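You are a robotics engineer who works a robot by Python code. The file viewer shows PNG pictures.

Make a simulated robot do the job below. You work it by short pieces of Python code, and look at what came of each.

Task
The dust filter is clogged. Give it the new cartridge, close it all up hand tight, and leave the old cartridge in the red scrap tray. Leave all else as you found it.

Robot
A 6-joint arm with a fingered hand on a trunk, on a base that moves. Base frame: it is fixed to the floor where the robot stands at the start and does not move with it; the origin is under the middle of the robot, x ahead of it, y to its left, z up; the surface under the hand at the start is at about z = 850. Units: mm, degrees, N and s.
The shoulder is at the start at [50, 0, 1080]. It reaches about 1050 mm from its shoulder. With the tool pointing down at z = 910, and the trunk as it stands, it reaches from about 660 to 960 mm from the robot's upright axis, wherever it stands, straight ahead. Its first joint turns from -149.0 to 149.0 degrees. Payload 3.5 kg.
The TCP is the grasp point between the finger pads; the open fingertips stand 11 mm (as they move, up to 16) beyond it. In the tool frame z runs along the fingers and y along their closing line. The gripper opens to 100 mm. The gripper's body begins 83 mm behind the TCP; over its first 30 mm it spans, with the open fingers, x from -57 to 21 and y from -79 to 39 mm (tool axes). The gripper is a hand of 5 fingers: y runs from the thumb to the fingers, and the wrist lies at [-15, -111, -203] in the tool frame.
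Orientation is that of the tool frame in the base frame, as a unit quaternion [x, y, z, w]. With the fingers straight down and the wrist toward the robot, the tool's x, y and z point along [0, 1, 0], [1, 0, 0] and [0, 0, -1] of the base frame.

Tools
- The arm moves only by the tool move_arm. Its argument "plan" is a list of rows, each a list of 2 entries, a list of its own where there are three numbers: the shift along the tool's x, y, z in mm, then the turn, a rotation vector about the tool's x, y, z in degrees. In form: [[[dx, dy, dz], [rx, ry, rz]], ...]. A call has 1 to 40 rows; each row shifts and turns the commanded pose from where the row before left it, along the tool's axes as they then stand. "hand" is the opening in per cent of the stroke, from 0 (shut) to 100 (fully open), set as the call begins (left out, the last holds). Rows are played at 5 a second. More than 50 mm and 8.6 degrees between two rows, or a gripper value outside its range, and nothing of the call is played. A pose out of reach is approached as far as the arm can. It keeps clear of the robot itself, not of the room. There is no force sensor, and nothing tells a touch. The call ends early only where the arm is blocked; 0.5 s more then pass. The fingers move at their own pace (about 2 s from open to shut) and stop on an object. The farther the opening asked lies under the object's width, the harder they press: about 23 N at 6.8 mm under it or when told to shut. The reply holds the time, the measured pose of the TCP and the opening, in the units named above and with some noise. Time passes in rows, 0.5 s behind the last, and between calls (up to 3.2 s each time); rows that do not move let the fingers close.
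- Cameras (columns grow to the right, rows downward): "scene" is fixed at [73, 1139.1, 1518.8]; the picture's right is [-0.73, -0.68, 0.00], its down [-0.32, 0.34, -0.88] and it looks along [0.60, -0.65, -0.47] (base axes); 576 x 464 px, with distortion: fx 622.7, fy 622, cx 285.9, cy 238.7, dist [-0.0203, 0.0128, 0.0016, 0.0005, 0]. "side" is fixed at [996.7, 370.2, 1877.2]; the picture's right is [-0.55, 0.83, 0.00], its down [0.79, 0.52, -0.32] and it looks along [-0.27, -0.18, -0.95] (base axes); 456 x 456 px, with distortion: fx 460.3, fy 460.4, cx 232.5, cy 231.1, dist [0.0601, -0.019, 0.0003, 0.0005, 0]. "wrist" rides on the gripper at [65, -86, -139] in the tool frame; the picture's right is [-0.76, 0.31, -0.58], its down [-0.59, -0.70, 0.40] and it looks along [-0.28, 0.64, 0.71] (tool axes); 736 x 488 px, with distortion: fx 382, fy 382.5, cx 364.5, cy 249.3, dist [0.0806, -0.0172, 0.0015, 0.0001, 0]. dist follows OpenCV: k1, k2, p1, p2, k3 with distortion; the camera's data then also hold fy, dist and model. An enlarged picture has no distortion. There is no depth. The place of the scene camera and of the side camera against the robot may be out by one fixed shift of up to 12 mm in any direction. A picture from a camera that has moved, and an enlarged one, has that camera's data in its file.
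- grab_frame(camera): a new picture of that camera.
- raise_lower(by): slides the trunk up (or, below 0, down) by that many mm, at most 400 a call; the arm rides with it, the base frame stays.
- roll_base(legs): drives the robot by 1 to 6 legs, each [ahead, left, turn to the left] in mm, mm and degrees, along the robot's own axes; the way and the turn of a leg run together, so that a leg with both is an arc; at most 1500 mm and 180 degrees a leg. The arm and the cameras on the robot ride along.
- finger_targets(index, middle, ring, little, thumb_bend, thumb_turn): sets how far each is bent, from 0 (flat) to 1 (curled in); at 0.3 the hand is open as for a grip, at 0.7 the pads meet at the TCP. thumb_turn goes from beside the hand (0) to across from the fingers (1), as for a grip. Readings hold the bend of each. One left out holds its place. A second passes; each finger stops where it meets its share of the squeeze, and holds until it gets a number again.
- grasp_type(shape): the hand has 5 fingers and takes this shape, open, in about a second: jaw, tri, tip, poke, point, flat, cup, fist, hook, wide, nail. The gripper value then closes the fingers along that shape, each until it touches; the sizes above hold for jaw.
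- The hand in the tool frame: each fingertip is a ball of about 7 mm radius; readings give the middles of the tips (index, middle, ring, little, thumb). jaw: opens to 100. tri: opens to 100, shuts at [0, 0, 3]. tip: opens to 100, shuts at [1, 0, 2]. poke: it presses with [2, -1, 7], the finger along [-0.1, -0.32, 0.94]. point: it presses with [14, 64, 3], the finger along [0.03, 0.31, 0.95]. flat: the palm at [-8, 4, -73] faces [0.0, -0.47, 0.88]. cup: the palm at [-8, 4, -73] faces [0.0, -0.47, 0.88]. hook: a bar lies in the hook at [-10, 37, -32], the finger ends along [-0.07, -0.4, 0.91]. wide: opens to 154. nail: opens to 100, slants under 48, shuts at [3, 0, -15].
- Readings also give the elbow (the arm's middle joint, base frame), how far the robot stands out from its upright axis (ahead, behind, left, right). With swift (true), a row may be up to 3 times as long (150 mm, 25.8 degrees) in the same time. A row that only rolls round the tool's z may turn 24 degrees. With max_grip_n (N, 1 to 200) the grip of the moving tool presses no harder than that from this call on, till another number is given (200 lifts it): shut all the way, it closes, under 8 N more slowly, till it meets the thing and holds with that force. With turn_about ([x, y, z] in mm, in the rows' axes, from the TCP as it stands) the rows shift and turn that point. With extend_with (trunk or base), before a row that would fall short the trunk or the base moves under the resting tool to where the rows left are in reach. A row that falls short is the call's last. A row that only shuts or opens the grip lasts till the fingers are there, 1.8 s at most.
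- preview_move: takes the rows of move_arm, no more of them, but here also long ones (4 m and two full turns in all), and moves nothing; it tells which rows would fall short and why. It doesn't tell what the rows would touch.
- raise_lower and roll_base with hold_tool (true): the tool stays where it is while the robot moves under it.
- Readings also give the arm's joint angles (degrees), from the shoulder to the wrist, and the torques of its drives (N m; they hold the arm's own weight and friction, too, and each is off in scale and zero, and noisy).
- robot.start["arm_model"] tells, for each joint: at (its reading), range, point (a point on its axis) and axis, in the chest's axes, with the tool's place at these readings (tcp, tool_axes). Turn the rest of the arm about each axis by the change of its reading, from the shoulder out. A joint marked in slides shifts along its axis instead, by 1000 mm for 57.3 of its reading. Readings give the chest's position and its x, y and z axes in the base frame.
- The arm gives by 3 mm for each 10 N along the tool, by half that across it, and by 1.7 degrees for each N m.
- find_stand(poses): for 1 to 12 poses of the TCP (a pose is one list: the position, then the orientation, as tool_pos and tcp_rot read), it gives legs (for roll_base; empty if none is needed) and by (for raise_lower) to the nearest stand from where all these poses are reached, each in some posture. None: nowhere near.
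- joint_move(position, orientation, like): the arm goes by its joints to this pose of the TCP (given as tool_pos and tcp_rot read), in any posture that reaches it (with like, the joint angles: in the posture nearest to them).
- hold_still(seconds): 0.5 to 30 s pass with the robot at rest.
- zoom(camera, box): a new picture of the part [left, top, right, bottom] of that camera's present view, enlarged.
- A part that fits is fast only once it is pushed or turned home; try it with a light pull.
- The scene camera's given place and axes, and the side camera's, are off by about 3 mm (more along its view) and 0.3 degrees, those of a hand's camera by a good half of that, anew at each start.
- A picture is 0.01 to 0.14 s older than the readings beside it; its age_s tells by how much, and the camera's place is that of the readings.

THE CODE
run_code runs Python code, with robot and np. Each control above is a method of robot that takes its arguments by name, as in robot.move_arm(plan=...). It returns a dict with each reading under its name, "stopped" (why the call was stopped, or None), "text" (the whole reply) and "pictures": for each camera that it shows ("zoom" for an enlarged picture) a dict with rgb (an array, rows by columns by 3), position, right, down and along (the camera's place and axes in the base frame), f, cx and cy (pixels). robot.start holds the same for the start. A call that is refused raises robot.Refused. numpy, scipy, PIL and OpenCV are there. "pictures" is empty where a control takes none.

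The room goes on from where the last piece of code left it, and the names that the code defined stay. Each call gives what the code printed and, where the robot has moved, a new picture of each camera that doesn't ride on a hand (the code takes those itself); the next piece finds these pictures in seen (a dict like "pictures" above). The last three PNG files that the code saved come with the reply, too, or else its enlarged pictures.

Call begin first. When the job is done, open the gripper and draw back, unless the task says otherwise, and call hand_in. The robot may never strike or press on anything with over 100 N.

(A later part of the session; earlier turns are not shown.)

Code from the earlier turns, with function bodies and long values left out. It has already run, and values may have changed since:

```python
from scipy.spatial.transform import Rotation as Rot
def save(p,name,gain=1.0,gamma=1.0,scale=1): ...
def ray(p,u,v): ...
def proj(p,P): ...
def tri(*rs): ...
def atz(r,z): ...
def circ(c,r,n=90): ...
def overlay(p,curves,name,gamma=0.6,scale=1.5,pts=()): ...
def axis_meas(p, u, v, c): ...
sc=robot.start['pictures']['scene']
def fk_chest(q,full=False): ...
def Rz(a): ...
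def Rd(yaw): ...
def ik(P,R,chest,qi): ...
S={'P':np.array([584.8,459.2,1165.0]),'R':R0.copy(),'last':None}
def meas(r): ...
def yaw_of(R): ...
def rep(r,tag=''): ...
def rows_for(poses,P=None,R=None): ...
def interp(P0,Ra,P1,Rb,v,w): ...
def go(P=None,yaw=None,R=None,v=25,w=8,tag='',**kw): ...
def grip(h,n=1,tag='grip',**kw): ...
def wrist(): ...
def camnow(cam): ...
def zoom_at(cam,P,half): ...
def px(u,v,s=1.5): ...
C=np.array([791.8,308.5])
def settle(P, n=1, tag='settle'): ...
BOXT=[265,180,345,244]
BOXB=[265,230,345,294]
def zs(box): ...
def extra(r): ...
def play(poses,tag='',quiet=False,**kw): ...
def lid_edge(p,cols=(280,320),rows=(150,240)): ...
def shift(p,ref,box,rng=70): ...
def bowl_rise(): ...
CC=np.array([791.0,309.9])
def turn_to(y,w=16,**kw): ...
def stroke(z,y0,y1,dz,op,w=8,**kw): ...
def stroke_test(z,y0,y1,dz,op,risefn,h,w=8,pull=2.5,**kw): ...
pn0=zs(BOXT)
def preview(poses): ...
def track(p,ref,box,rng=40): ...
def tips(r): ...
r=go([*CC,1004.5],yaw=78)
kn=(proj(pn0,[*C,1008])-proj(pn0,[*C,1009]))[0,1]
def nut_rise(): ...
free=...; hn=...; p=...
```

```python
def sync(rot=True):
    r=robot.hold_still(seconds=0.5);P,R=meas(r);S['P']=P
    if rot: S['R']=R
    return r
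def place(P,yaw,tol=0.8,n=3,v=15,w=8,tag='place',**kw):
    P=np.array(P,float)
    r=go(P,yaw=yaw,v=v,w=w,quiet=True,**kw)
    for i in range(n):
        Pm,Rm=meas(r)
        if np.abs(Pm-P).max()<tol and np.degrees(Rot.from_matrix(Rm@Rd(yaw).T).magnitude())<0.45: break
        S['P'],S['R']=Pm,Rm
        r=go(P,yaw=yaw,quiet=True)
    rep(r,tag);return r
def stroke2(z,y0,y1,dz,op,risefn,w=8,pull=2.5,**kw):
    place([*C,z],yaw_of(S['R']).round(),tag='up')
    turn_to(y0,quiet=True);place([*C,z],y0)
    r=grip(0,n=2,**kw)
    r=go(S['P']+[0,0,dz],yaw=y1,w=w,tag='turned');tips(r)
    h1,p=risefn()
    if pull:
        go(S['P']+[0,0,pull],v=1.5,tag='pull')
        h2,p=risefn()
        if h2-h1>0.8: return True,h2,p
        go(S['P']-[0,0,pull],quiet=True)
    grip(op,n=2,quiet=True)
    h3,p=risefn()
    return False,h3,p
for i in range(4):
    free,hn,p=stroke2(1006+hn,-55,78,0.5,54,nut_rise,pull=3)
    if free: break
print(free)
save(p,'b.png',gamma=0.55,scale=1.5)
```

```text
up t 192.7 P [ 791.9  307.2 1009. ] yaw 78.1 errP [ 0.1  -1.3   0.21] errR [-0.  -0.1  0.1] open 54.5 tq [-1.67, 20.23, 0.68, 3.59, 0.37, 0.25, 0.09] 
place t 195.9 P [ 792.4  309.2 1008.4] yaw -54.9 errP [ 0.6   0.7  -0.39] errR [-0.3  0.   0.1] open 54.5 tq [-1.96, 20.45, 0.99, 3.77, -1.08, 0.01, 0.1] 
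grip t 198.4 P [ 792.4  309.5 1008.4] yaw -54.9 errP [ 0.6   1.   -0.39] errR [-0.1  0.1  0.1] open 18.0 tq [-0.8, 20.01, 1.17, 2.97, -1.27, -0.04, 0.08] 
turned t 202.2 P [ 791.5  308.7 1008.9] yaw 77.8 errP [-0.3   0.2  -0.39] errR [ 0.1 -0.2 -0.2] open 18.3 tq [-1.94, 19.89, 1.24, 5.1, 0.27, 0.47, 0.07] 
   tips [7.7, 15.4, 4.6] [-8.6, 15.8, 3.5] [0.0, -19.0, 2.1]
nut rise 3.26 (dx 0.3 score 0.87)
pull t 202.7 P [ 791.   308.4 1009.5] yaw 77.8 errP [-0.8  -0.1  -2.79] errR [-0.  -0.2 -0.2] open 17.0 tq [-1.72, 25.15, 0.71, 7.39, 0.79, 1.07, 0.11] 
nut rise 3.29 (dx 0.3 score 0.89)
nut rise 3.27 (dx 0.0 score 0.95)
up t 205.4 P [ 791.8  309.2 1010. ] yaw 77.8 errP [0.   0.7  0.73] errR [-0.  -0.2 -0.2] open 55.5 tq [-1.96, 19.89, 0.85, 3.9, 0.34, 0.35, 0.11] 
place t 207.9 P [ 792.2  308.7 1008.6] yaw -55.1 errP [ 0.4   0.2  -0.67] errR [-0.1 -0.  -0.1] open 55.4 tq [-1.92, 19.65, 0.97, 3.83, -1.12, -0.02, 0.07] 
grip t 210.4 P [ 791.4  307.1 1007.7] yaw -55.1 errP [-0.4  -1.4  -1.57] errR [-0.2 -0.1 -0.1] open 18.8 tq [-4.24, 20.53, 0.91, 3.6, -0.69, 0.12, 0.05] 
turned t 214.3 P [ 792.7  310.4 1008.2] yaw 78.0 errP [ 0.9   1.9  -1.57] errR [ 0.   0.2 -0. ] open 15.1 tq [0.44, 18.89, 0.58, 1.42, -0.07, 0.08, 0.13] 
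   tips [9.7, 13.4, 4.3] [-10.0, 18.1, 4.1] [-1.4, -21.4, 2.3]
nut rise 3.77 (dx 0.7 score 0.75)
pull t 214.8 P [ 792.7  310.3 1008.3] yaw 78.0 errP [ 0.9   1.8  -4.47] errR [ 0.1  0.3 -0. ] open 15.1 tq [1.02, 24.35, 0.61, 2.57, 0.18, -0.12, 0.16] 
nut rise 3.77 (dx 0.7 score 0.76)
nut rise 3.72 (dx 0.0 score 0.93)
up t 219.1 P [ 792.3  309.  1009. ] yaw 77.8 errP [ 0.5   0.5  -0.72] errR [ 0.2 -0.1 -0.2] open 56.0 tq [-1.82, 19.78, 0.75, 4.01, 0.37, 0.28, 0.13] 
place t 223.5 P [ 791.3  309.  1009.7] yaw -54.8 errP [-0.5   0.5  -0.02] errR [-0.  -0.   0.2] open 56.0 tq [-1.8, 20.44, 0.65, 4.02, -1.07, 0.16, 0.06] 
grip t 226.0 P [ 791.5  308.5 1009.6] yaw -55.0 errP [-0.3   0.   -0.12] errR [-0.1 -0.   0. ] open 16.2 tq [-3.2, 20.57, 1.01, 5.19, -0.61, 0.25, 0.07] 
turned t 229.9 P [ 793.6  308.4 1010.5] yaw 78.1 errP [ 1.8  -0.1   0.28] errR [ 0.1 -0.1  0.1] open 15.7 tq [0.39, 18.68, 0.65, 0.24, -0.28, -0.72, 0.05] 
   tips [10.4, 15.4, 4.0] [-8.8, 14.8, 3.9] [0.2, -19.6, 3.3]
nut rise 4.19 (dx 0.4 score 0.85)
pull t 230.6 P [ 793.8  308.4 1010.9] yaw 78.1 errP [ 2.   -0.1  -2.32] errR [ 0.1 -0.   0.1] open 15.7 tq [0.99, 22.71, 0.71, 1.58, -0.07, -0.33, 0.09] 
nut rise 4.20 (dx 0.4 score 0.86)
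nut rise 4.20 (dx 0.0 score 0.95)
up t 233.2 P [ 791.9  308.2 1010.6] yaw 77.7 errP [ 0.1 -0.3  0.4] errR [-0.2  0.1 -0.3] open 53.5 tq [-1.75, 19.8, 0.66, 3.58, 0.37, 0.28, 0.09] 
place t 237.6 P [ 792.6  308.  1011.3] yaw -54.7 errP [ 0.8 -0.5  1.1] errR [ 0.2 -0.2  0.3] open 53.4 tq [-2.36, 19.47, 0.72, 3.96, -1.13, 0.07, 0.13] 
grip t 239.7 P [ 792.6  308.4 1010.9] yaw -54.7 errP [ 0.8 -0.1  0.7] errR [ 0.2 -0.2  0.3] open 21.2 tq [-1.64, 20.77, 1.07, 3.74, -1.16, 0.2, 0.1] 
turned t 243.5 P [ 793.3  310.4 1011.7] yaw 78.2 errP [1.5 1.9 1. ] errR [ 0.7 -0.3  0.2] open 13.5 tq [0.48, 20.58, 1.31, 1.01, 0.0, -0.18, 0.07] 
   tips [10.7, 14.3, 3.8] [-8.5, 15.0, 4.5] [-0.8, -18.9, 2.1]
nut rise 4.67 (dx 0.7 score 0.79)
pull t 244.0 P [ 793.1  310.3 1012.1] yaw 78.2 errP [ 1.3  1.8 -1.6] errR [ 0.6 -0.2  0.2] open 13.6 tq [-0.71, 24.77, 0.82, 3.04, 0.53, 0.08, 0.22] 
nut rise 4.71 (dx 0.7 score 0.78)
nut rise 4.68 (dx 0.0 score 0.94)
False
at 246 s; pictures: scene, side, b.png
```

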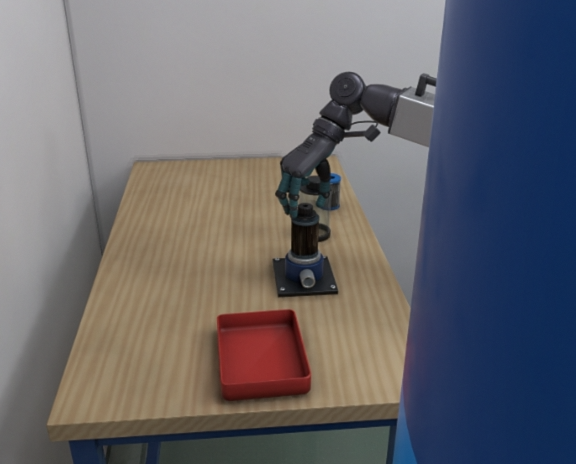

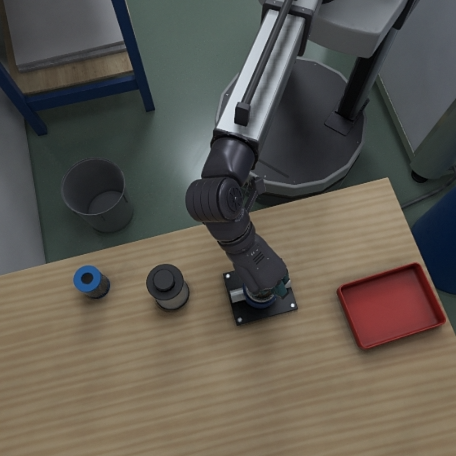

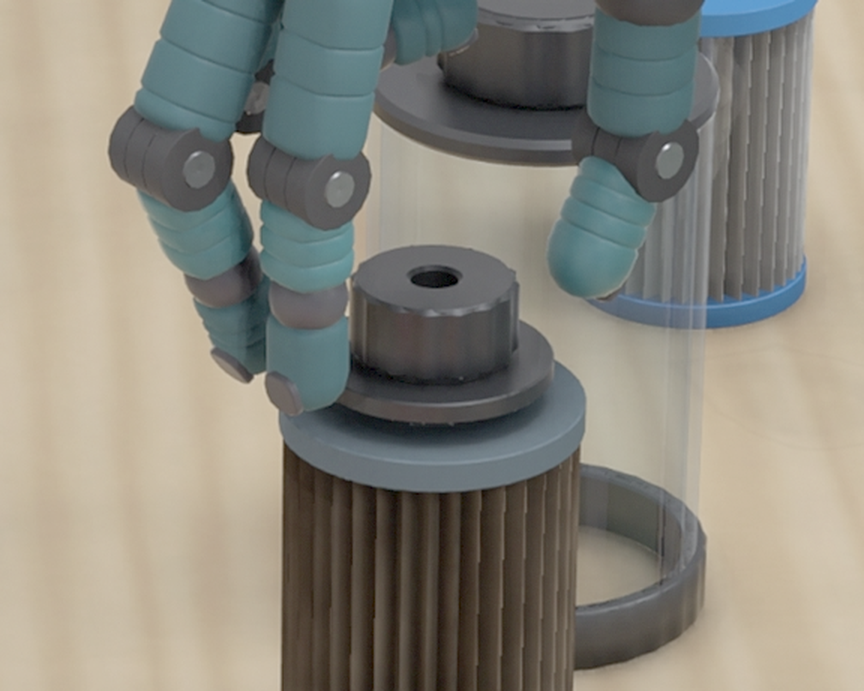

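```python
for i in range(6):
    free,hn2,p=stroke2(1006+hn,-55,78,0.5,54,nut_rise,pull=3)
    if free: break
    d=hn2-hn;hn=hn2
    if d<0.2: break
print(free,hn,hn2)
save(p,'b.png',gamma=0.55,scale=1.5)
```

```text
up t 248.3 P [ 793.3  306.8 1009.7] yaw 78.1 errP [ 1.5  -1.7  -0.98] errR [-0.4  0.3  0.1] open 56.3 tq [-1.81, 20.06, 0.69, 3.9, 0.3, 0.23, 0.16] 
place t 252.5 P [ 793.6  308.1 1010.9] yaw -54.8 errP [ 1.8  -0.4   0.22] errR [ 0.1 -0.4  0.2] open 56.3 tq [-1.53, 19.73, 0.9, 4.34, -1.07, 0.12, 0.11] 
grip t 255.0 P [ 794.   307.7 1011.1] yaw -54.8 errP [ 2.2  -0.8   0.42] errR [ 0.1 -0.4  0.2] open 16.6 tq [-3.3, 19.85, 0.94, 3.49, -0.53, 0.03, 0.1] 
turned t 258.8 P [ 793.   310.4 1011.4] yaw 78.4 errP [1.2  1.9  0.22] errR [ 0.3 -0.6  0.4] open 16.4 tq [0.86, 18.54, 0.81, 0.53, -0.4, -0.66, 0.07] 
   tips [8.1, 15.0, 3.8] [-9.0, 12.9, 4.4] [-1.1, -20.4, 1.5]
nut rise 5.11 (dx 0.7 score 0.92)
pull t 259.5 P [ 792.5  311.6 1013.4] yaw 78.5 errP [ 0.7   3.1  -0.78] errR [ 0.2 -0.3  0.5] open 16.3 tq [1.06, 21.04, 0.63, 1.43, -0.16, -0.26, 0.12] 
nut rise 7.44 (dx 1.1 score 0.92)
True 4.676932959888432 7.444949238462663
at 260 s; pictures: scene, side, b.png
```

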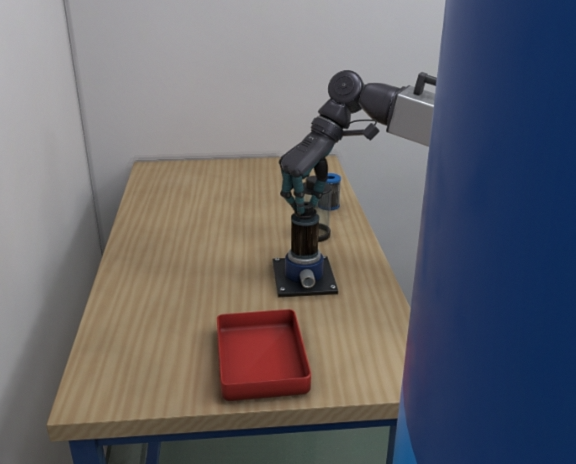

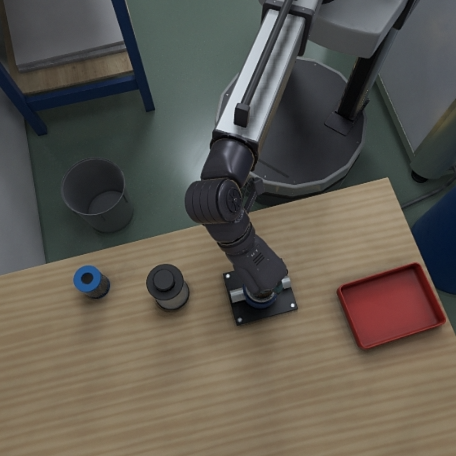

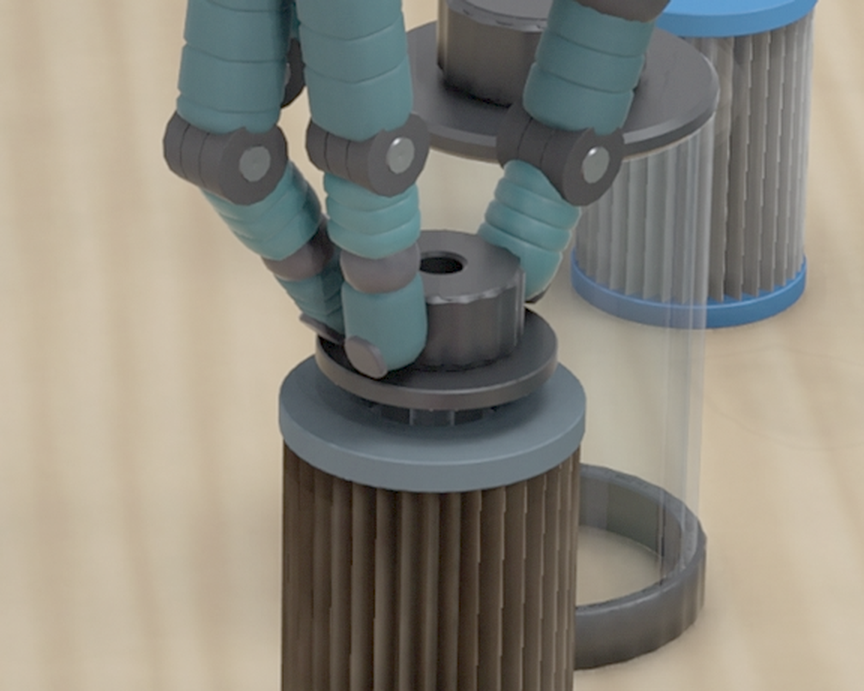

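```python
r=go(S['P']+[0,0,8],v=2);tips(r)
r=go(S['P']+[0,0,12],v=3);tips(r)
r=go(S['P']+[0,0,20],v=5);tips(r)
r=go(yaw=45);
p=zs(BOXT);save(p,'a.png',gamma=0.55,scale=1.5);pstud=p
p=zoom_at('wrist',[*C,1030],55);save(p,'b.png',gamma=0.6,scale=1.5)
```

```text
t 260.8 P [ 794.5  308.4 1021.4] yaw 78.4 errP [ 2.7  -0.1  -0.78] errR [ 0.  -0.   0.4] open 17.2 tq [-1.98, 20.4, 0.79, 4.42, 0.32, 0.34, 0.19] 
   tips [8.9, 15.4, 3.2] [-9.0, 12.9, 4.4] [-0.2, -21.2, 2.1]
 t 262.1 P [ 793.1  308.3 1034.5] yaw 78.3 errP [ 1.3  -0.2   0.32] errR [-0.1  0.1  0.3] open 19.2 tq [-2.55, 20.87, 0.67, 4.69, 0.37, 0.29, 0.13] 
   tips [8.9, 15.4, 3.2] [-8.2, 12.9, 4.6] [0.1, -21.7, 3.3]
 t 263.2 P [ 792.7  307.2 1054. ] yaw 78.3 errP [ 0.9  -1.3  -0.18] errR [-0.1  0.   0.3] open 19.2 tq [-1.7, 20.18, 0.68, 5.16, 0.33, 0.29, 0.13] 
   tips [8.9, 15.4, 3.2] [-8.2, 12.9, 4.6] [0.1, -21.7, 3.3]
 t 264.6 P [ 793.2  307.6 1054.2] yaw 45.0 errP [ 1.4  -0.9   0.02] errR [-0.  -0.1 -0. ] open 19.2 tq [-1.75, 19.59, 1.14, 5.89, 0.0, 0.74, 0.14]
at 265 s; pictures: scene, side, a.png, b.png
```

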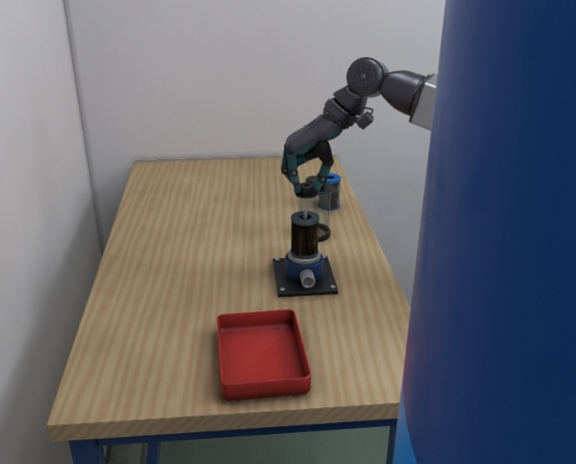

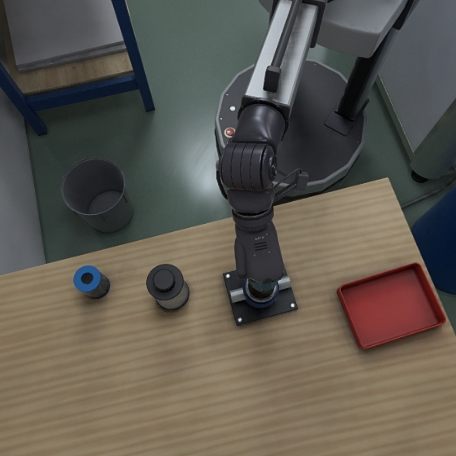

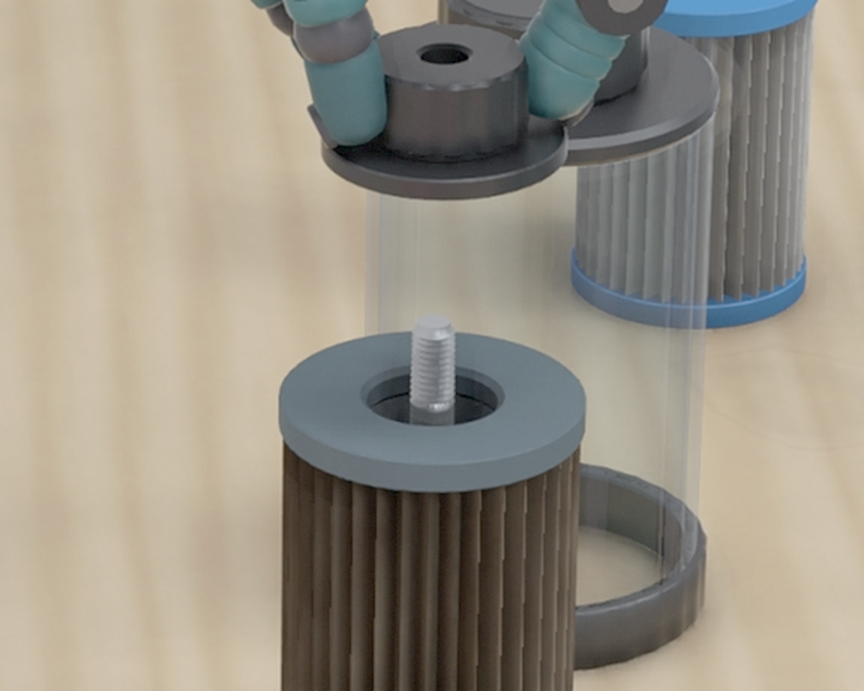

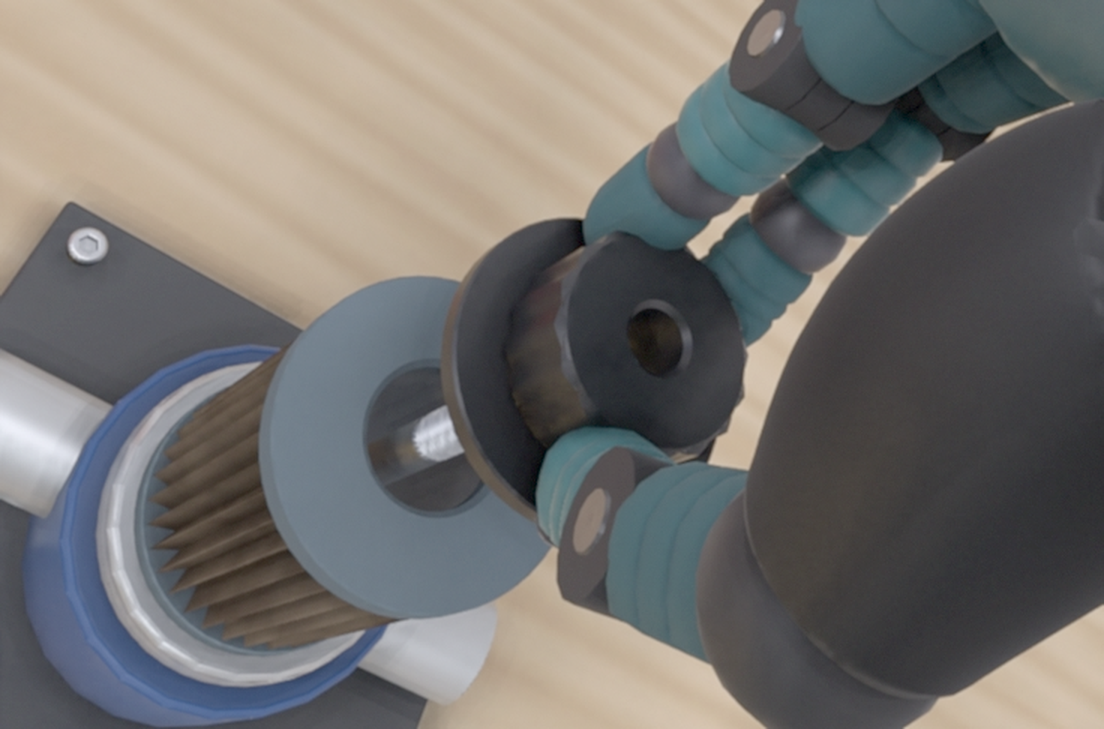

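```python
NS=np.array([625.,370.])
print(proj(sc,[*NS,850]))
preview([(np.array([*NS,1054]),Rd(31)),(np.array([*NS,860]),Rd(31))])
go([*NS,1054],yaw=31,v=25)
go([*NS,890],v=25)
place([*NS,875],31)
def touch_down(z_end,step=1.5,drop=2.0,verbose=True):
    base=np.mean([robot.hold_still(seconds=0.5)['joint torques'][1] for _ in range(2)]);print('base tq',base)
    while S['P'][2]-step>=z_end-1e-6:
        r=go(S['P']-[0,0,step],quiet=not verbose)
        if r['joint torques'][1]<base-drop: return True
    return False
print(touch_down(861))
save(zoom_at('scene',[*NS,870],60),'a.png',gamma=0.6,scale=1.5)
```

```text
[[349.84 321.97]]
every row is in reach
fingertips at the last pose, as now bent (base frame): [[634.0, 384.0, 856.0], [641.0, 368.0, 856.0], [621.0, 339.0, 915.0], [628.0, 332.0, 923.0], [608.0, 357.0, 858.0]]
 t 266.6 P [ 625.2  368.4 1053.6] yaw 31.3 errP [ 0.2 -1.6 -0.4] errR [-0.1 -0.1  0.3] open 16.8 tq [-1.32, 15.83, 0.64, 6.98, -0.2, 0.67, 0.09] 
 t 268.6 P [626.  369.4 889.5] yaw 31.3 errP [ 1.  -0.6 -0.5] errR [-0.2 -0.   0.3] open 18.2 tq [-1.93, 15.64, 0.69, 0.11, -0.35, 0.8, 0.14] 
place t 271.0 P [624.2 370.2 875.3] yaw 31.2 errP [-0.8  0.2  0.3] errR [-0.1 -0.2  0.2] open 17.9 tq [-1.44, 16.03, 0.79, -0.88, -0.23, 0.74, 0.13] 
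base tq 15.655
 t 272.4 P [625.1 370.7 874.2] yaw 31.2 errP [0.1 0.7 0.7] errR [-0.1 -0.2  0.2] open 18.2 tq [-1.94, 15.67, 0.82, -1.28, -0.24, 0.87, 0.08] 
 t 273.1 P [623.6 370.5 872.9] yaw 31.2 errP [-1.4  0.5  0.9] errR [-0.1 -0.2  0.2] open 18.2 tq [-2.12, 15.44, 1.19, -0.78, -0.35, 0.86, 0.21] 
 t 273.5 P [623.6 370.7 872.6] yaw 31.2 errP [-1.4  0.7  2.1] errR [-0.1 -0.2  0.2] open 17.5 tq [-2.2, 15.22, 1.2, -0.88, -0.3, 0.87, 0.16] 
 t 273.9 P [623.2 370.4 868.8] yaw 31.2 errP [-1.8  0.4 -0.2] errR [-0.1 -0.2  0.2] open 17.5 tq [-1.88, 15.81, 0.88, -1.26, -0.29, 0.82, 0.12] 
 t 274.4 P [623.  371.3 867.7] yaw 31.2 errP [-2.   1.3  0.2] errR [-0.1 -0.2  0.2] open 17.5 tq [-1.98, 15.36, 0.67, -1.47, -0.29, 0.79, 0.15] 
 t 275.0 P [623.3 370.9 866.7] yaw 31.2 errP [-1.7  0.9  0.7] errR [-0.1 -0.2  0.2] open 17.5 tq [-2.19, 15.02, 1.11, -0.67, -0.36, 0.81, 0.13] 
 t 275.7 P [624.3 370.3 866.4] yaw 31.2 errP [-0.7  0.3  1.9] errR [0.1 0.1 0.2] open 18.2 tq [-1.78, 13.38, 0.51, -0.97, -0.32, 0.44, 0.07] 
True
at 276 s; pictures: scene, side, a.png
```

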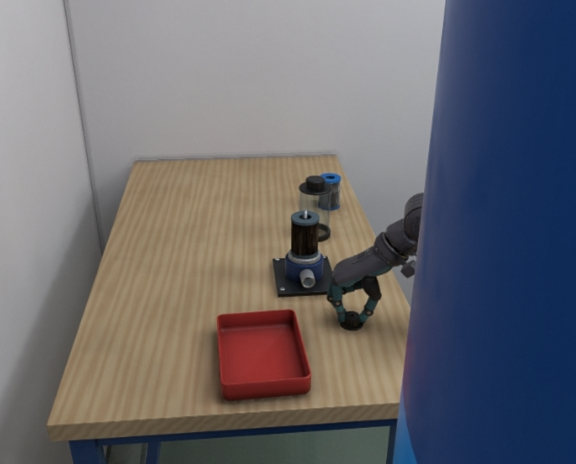

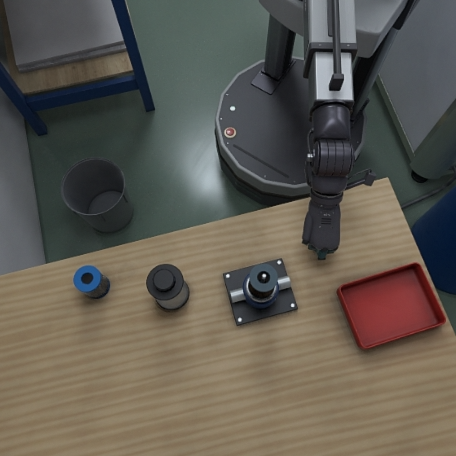

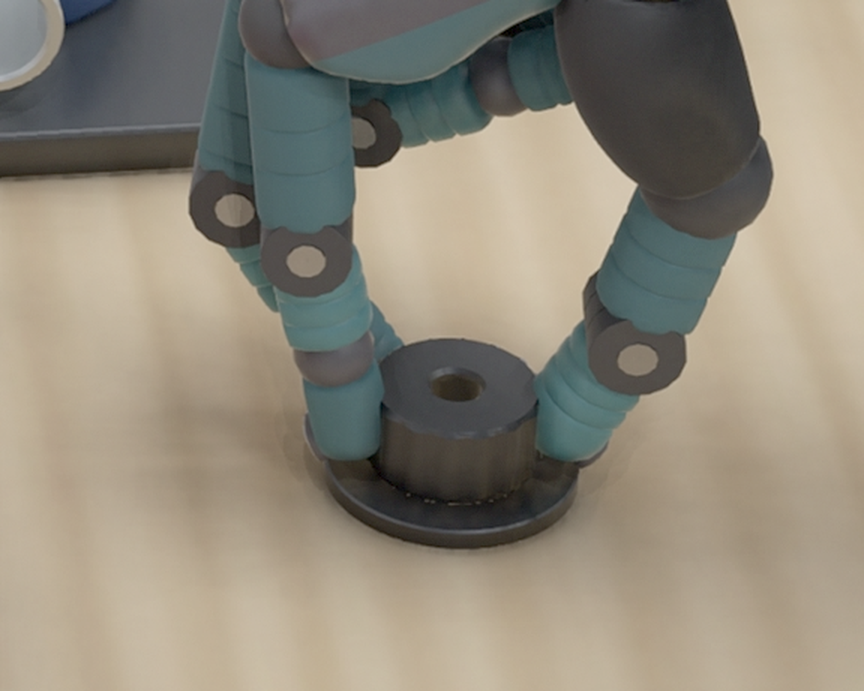

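```python
go(S['P']+[0,0,1],quiet=True);grip(54,n=3)
go(S['P']+[0,0,30],v=10);go([*NS,1040],v=30,hand=84)
go([*C,1040],yaw=25)
place([*C,1000],25)
place([*C,976],25,v=8)
save(zs(BOXT),'a.png',gamma=0.55,scale=1.5)
p=zoom_at('wrist',[*C,975],60);save(p,'b.png',gamma=0.6,scale=1.5)
```

```text
grip t 278.7 P [624.2 370.3 865.9] yaw 31.2 errP [-0.8  0.3  0.4] errR [0.1 0.2 0.2] open 54.9 tq [-1.88, 15.58, 0.81, -1.65, -0.3, 0.74, 0.16] 
 t 279.7 P [624.6 370.9 896.2] yaw 31.1 errP [-0.4  0.9  0.7] errR [0.1 0.2 0.1] open 54.9 tq [-1.53, 15.61, 0.83, 0.15, -0.27, 0.66, 0.15] 
 t 281.2 P [ 623.6  370.  1041.4] yaw 31.1 errP [-1.4  0.   1.4] errR [0.1 0.2 0.1] open 83.9 tq [-1.62, 14.79, 1.2, 6.46, -0.24, 0.8, 0.07] 
 t 283.3 P [ 791.   308.2 1040.5] yaw 25.2 errP [-0.8 -0.3  0.5] errR [0.2 0.  0.2] open 83.9 tq [-2.02, 18.89, 0.94, 5.24, -0.34, 0.82, 0.12] 
place t 285.9 P [ 791.2  307.  1000. ] yaw 25.2 errP [-0.6 -1.5  0. ] errR [-0.   0.   0.2] open 83.9 tq [-1.65, 18.87, 0.92, 4.18, -0.18, 0.64, 0.07] 
place t 287.5 P [792.  309.  975.7] yaw 25.2 errP [ 0.2  0.5 -0.3] errR [-0.1  0.1  0.2] open 83.9 tq [-1.62, 18.61, 0.77, 2.87, -0.3, 0.78, 0.14]
at 288 s; pictures: scene, side, a.png, b.png
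```

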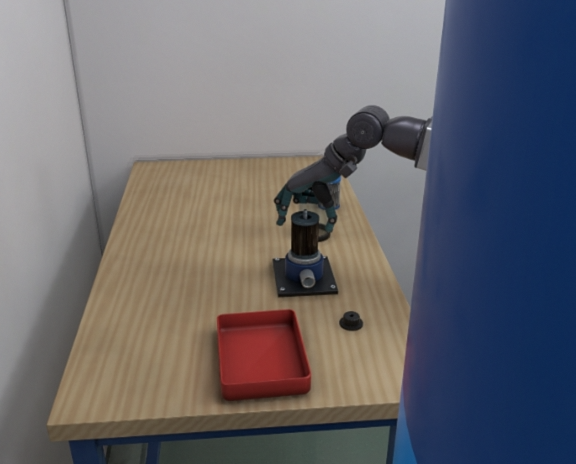

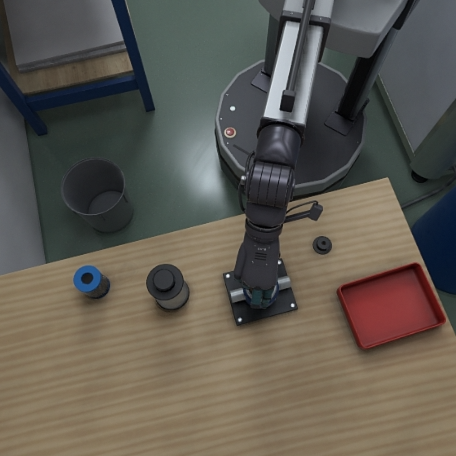

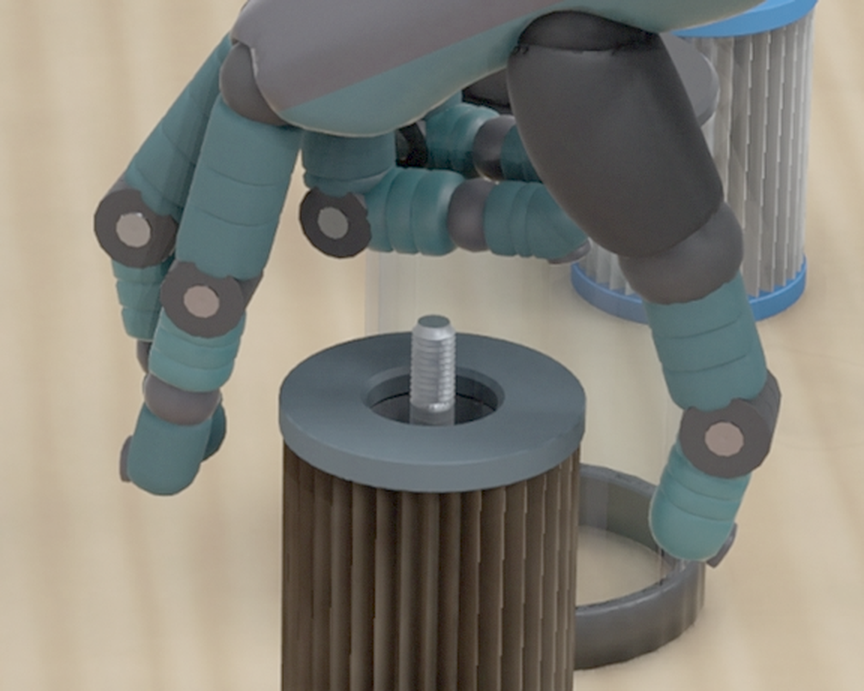

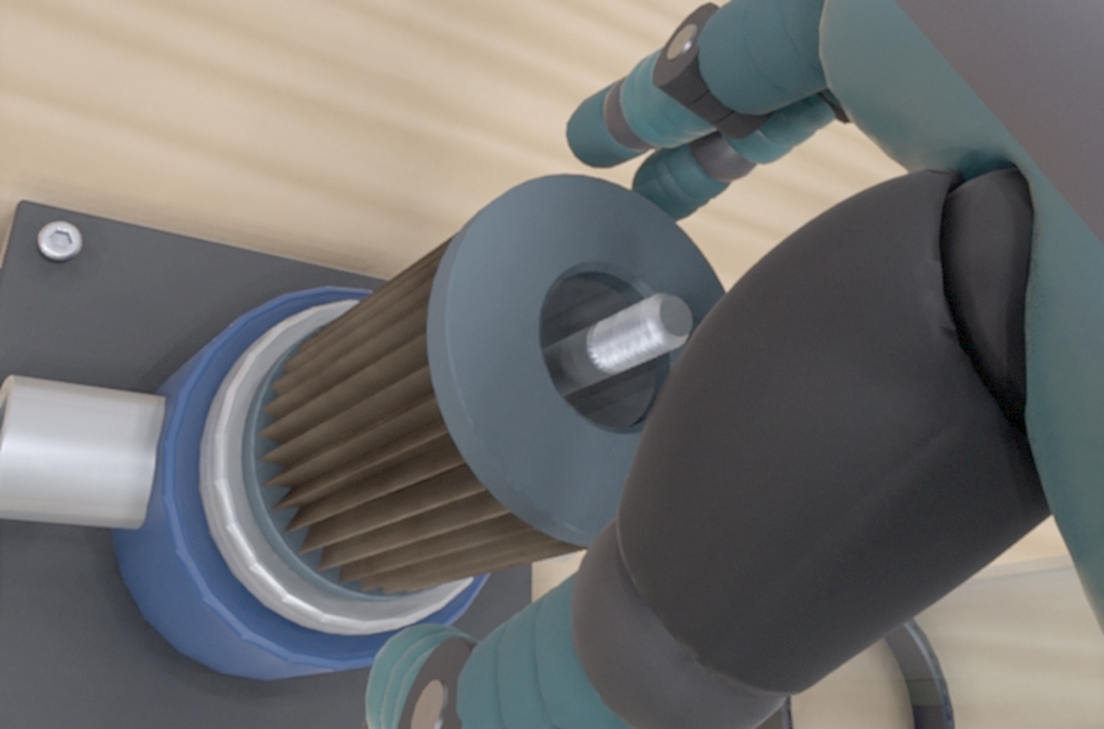

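```python
r=grip(0,n=4,max_grip_n=15);tips(r)
save(zs(BOXT),'a.png',gamma=0.55,scale=1.5)
for dz in (2,2,3,5):
    r=go(S['P']+[0,0,dz],v=2);tips(r)
save(zs(BOXB),'b.png',gamma=0.55,scale=1.5)
```

```text
grip t 290.2 P [791.9 308.8 975.9] yaw 25.2 errP [ 0.1  0.3 -0.1] errR [-0.1  0.1  0.2] open 44.4 tq [-2.12, 18.27, 1.12, 3.01, -0.11, 0.68, 0.1] 
   tips [8.9, 28.3, 4.0] [-8.9, 28.3, 4.7] [-0.3, -33.0, 3.3]
 t 290.7 P [792.7 308.6 977.2] yaw 25.2 errP [ 0.9  0.1 -0.8] errR [-0.1  0.1  0.2] open 44.6 tq [-1.72, 19.64, 0.7, 3.15, -0.17, 0.9, 0.14] 
   tips [8.9, 28.3, 4.0] [-8.9, 28.3, 4.7] [-0.3, -33.0, 3.3]
 t 291.2 P [792.6 310.3 979.9] yaw 25.2 errP [ 0.8  1.8 -0.1] errR [-0.1  0.1  0.2] open 44.6 tq [-2.38, 19.56, 0.85, 3.66, -0.2, 0.95, 0.2] 
   tips [8.9, 28.3, 4.0] [-8.9, 28.3, 4.7] [-0.3, -33.0, 3.3]
 t 292.1 P [793.8 309.7 984.1] yaw 25.2 errP [2.  1.2 1.1] errR [0.  0.  0.2] open 44.6 tq [-1.5, 19.49, 0.92, 2.71, -0.25, 0.77, 0.1] 
   tips [8.9, 28.3, 4.0] [-8.9, 28.3, 4.7] [-0.3, -33.0, 3.3]
 t 292.9 P [792.6 309.  989. ] yaw 25.2 errP [0.8 0.5 1. ] errR [0.  0.  0.2] open 44.6 tq [-1.67, 19.58, 1.05, 3.94, -0.21, 0.76, 0.1] 
   tips [8.9, 28.3, 4.0] [-8.9, 28.3, 4.7] [-0.3, -33.0, 3.3]
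at 293 s; pictures: scene, side, a.png, b.png
```

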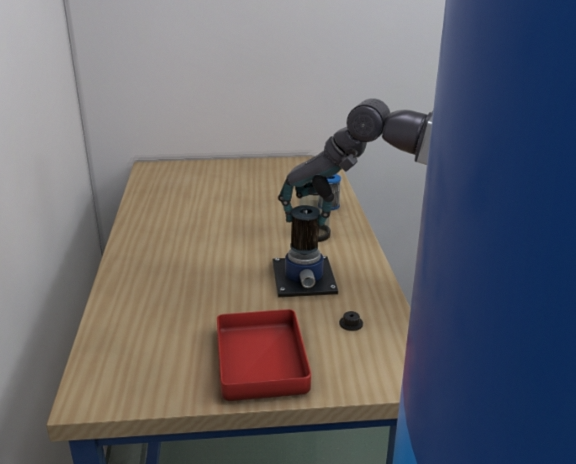

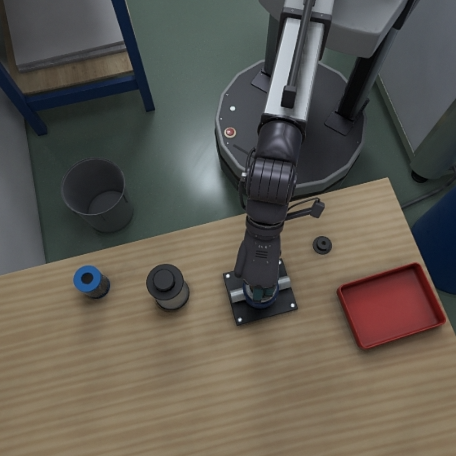

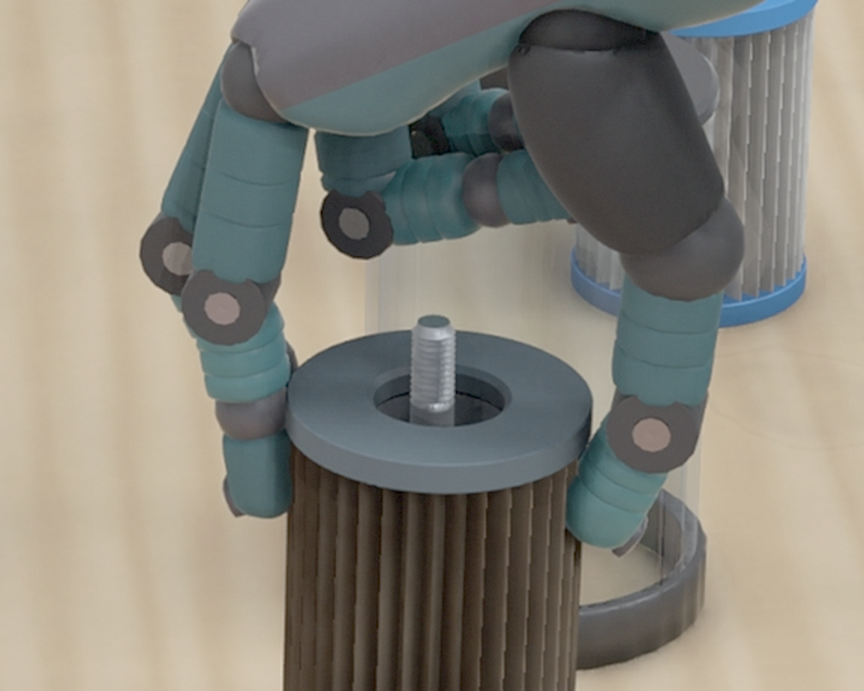

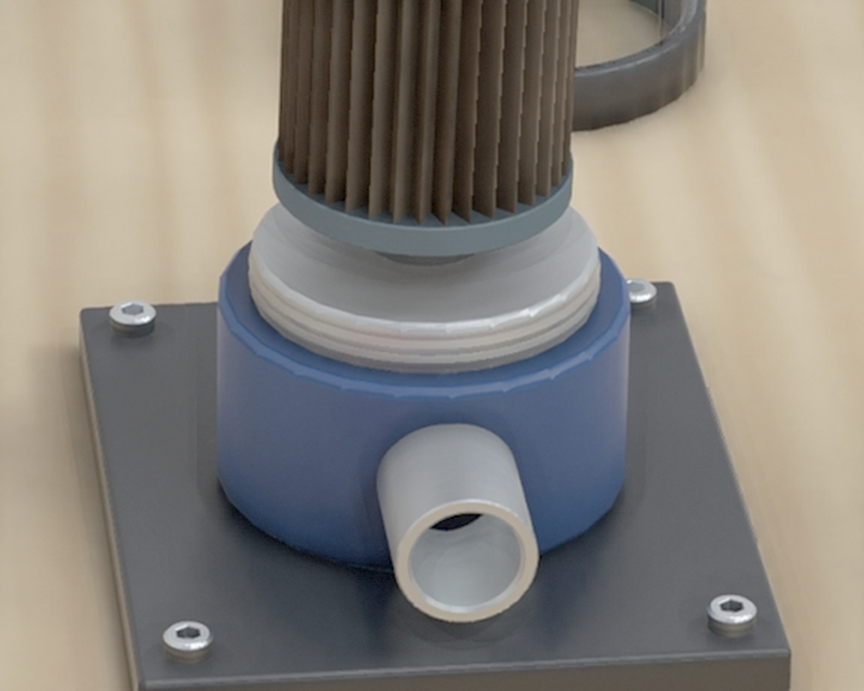

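```python
r=go(S['P']+[0,0,108],v=8);tips(r)
save(zs([255,150,365,305]),'a.png',gamma=0.6,scale=1.5)
TS=np.array([668.,561.])
preview([(np.array([*TS,1096]),Rd(40)),(np.array([*TS,912]),Rd(40))])
go([*TS,S['P'][2]],yaw=40,v=20)
go([*TS,945],v=20)
place([*TS,929],40,v=8)
print(touch_down(912))
save(zoom_at('scene',[*TS,890],110),'b.png',gamma=0.7,scale=1.5)
save(zs([255,180,365,305]),'c.png',gamma=0.6,scale=1.5)
```

```text
t 296.2 P [ 792.5  310.  1094.5] yaw 25.2 errP [ 0.7  1.5 -1.5] errR [-0.1  0.1  0.2] open 44.1 tq [-1.79, 19.5, 0.83, 7.71, -0.28, 0.73, 0.17] 
   tips [8.9, 28.3, 4.0] [-8.5, 26.9, 4.2] [1.2, -33.1, 4.2]
every row is in reach
fingertips at the last pose, as now bent (base frame): [[684.0, 587.0, 909.0], [695.0, 573.0, 909.0], [668.0, 532.0, 967.0], [676.0, 527.0, 975.0], [642.0, 542.0, 909.0]]
 t 299.5 P [ 668.1  559.9 1096.8] yaw 39.8 errP [ 0.1 -1.1  0.8] errR [ 0.1  0.2 -0.2] open 42.9 tq [-1.8, 19.76, 0.71, 6.74, -0.19, 0.92, 0.11] 
 t 301.5 P [665.8 561.8 944.8] yaw 39.8 errP [-2.2  0.8 -0.2] errR [ 0.3  0.1 -0.2] open 41.6 tq [-1.99, 20.51, 0.81, 2.46, -0.35, 0.74, 0.13] 
place t 303.8 P [668.7 561.3 928.8] yaw 40.2 errP [ 0.7  0.3 -0.2] errR [-0.2  0.1  0.2] open 41.3 tq [-1.84, 19.86, 0.84, 0.67, -0.21, 0.87, 0.08] 
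base tq 20.055
 t 305.4 P [668.7 561.  926.8] yaw 40.2 errP [ 0.7  0.  -0.7] errR [-0.2  0.1  0.2] open 41.1 tq [-1.91, 19.77, 0.84, 1.59, -0.32, 0.9, 0.12] 
 t 305.9 P [667.8 560.3 925.8] yaw 40.2 errP [-0.2 -0.7 -0.2] errR [-0.2  0.1  0.2] open 41.1 tq [-2.12, 19.73, 0.84, 0.9, -0.31, 0.87, 0.17] 
 t 306.4 P [667.9 561.  924.2] yaw 40.2 errP [-0.1  0.  -0.3] errR [-0.2  0.1  0.2] open 41.1 tq [-1.47, 20.35, 0.93, 0.77, -0.25, 0.88, 0.11] 
 t 307.0 P [667.8 560.6 921.9] yaw 40.2 errP [-0.2 -0.4 -1.1] errR [-0.2  0.1  0.2] open 41.1 tq [-2.13, 20.12, 0.54, 1.36, -0.42, 0.89, 0.14] 
 t 307.7 P [667.8 560.  920.6] yaw 40.2 errP [-0.2 -1.  -0.9] errR [-0.2  0.1  0.2] open 41.1 tq [-1.77, 20.07, 0.62, 0.46, -0.28, 0.92, 0.13] 
 t 308.2 P [667.2 560.5 920.3] yaw 40.2 errP [-0.8 -0.5  0.3] errR [-0.2  0.1  0.2] open 41.1 tq [-1.69, 18.59, 0.96, 0.35, -0.36, 0.64, 0.11] 
 t 308.6 P [667.1 560.9 919.8] yaw 40.4 errP [-0.9 -0.1  1.3] errR [-0.2  0.1  0.4] open 40.8 tq [-1.63, 17.46, 0.92, 0.04, -0.5, 0.3, 0.08] 
True
at 309 s; pictures: scene, side, a.png, b.png, c.png
```

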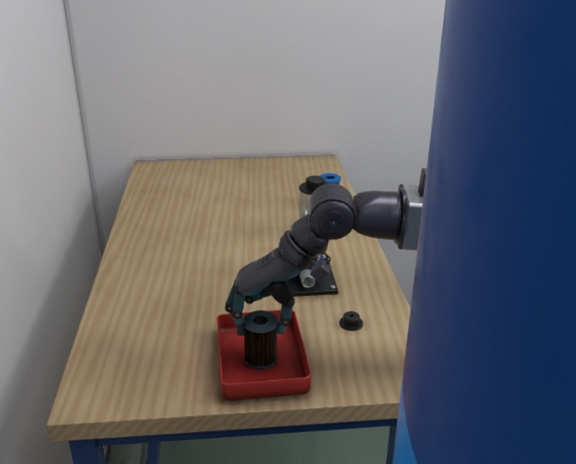

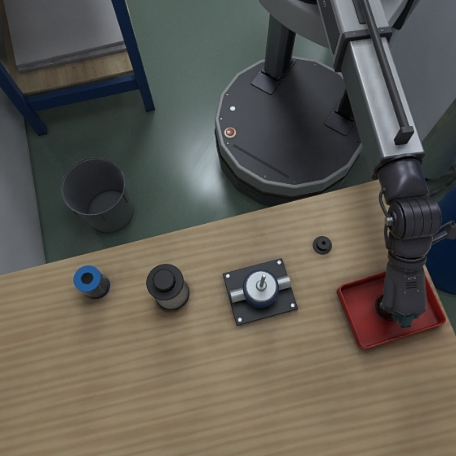

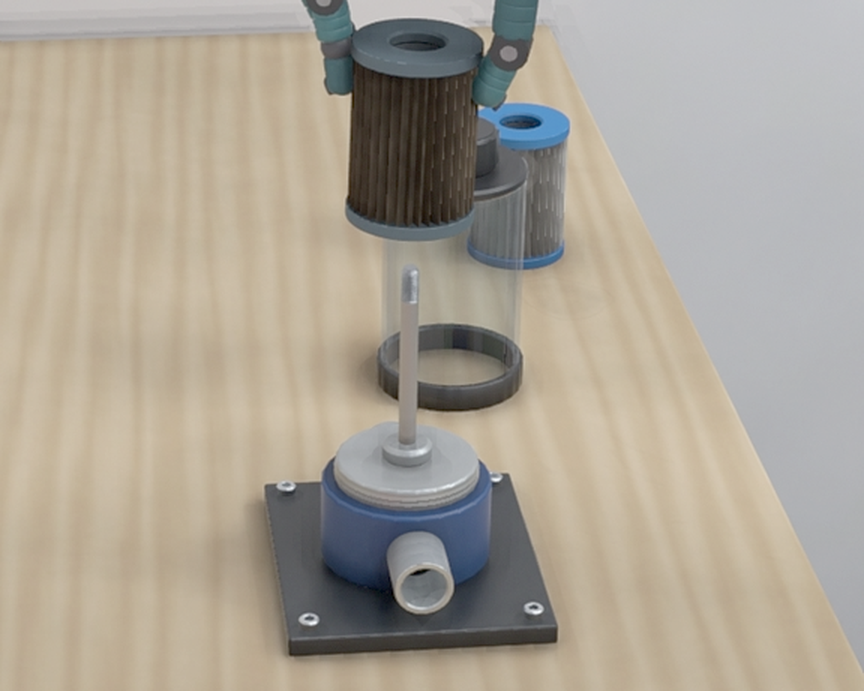

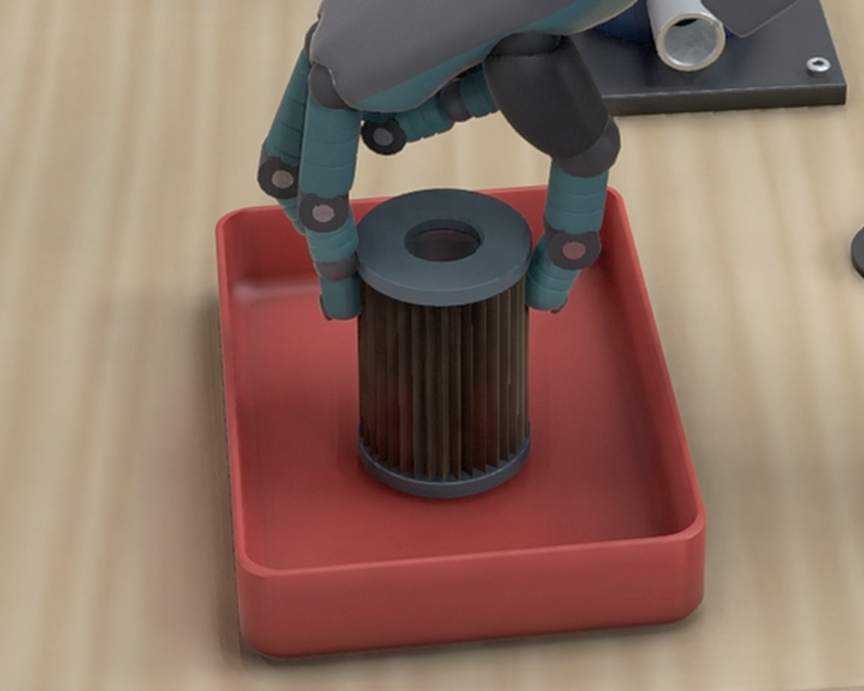

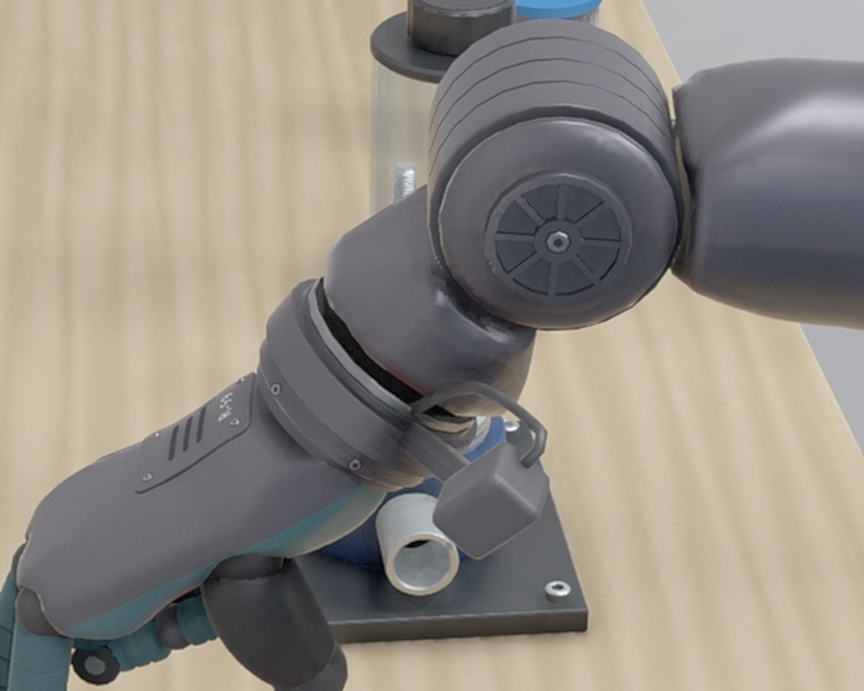

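```python
go(S['P']+[0,0,1],quiet=True);grip(84,n=3)
go(S['P']+[0,0,40],v=10);go([*TS,1070],v=30)
NC=np.array([982.,-4.])
preview([(np.array([*C,1070]),Rd(20)),(np.array([930,-4,1070]),Rd(0)),(np.array([*NC,1000]),Rd(0)),(np.array([*NC,916]),Rd(0))])
print(robot.find_stand(poses=[[*NC,916,*Rot.from_matrix(Rd(0)).as_quat()],[*NC,1000,*Rot.from_matrix(Rd(0)).as_quat()],[*C,1100,*Rot.from_matrix(Rd(20)).as_quat()]])['text'])
save(zs([255,180,365,305]),'c.png',gamma=0.6,scale=1.5)
pbare=zs(BOXB);save(pbare,'a.png',gamma=0.6,scale=1.5)
```

```text
grip t 311.1 P [667.2 561.3 919. ] yaw 39.9 errP [-0.8  0.3 -0.5] errR [ 0.   0.1 -0.1] open 83.6 tq [-1.61, 19.3, 0.68, 1.05, -0.31, 0.74, 0.08] 
 t 312.4 P [669.4 559.9 959.3] yaw 39.9 errP [ 1.4 -1.1 -0.2] errR [ 0.   0.1 -0.1] open 83.6 tq [-1.79, 19.78, 1.0, 1.94, -0.25, 0.74, 0.07] 
 t 313.6 P [ 668.6  561.1 1069.9] yaw 39.9 errP [ 0.6  0.1 -0.1] errR [ 0.   0.1 -0.1] open 83.6 tq [-1.53, 20.1, 1.1, 6.28, -0.26, 0.67, 0.11] 
would fall short: row 3, 4 (row 3: joint 3 at its end (1 is at the shoulder); short by 30.0 mm and 0.0 degrees; no clear posture reaches the last pose from here; it does with the base 100.0 mm ahead and 0.0 to the left; it does with the tool turned by [0.0, -30.0, 0.0] degrees about the base axes; with extend_with the robot looks for a place from which the rows are in reach)
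fingertips at the last pose, as now bent (base frame): [[1029.0, 4.0, 912.0], [1030.0, -14.0, 910.0], [965.0, -29.0, 955.0], [965.0, -38.0, 963.0], [931.0, -5.0, 911.0]]
legs: [[225.0, 0.0, 0.0]]
by: 0.0
at 314 s; pictures: scene, side, c.png, a.png
```

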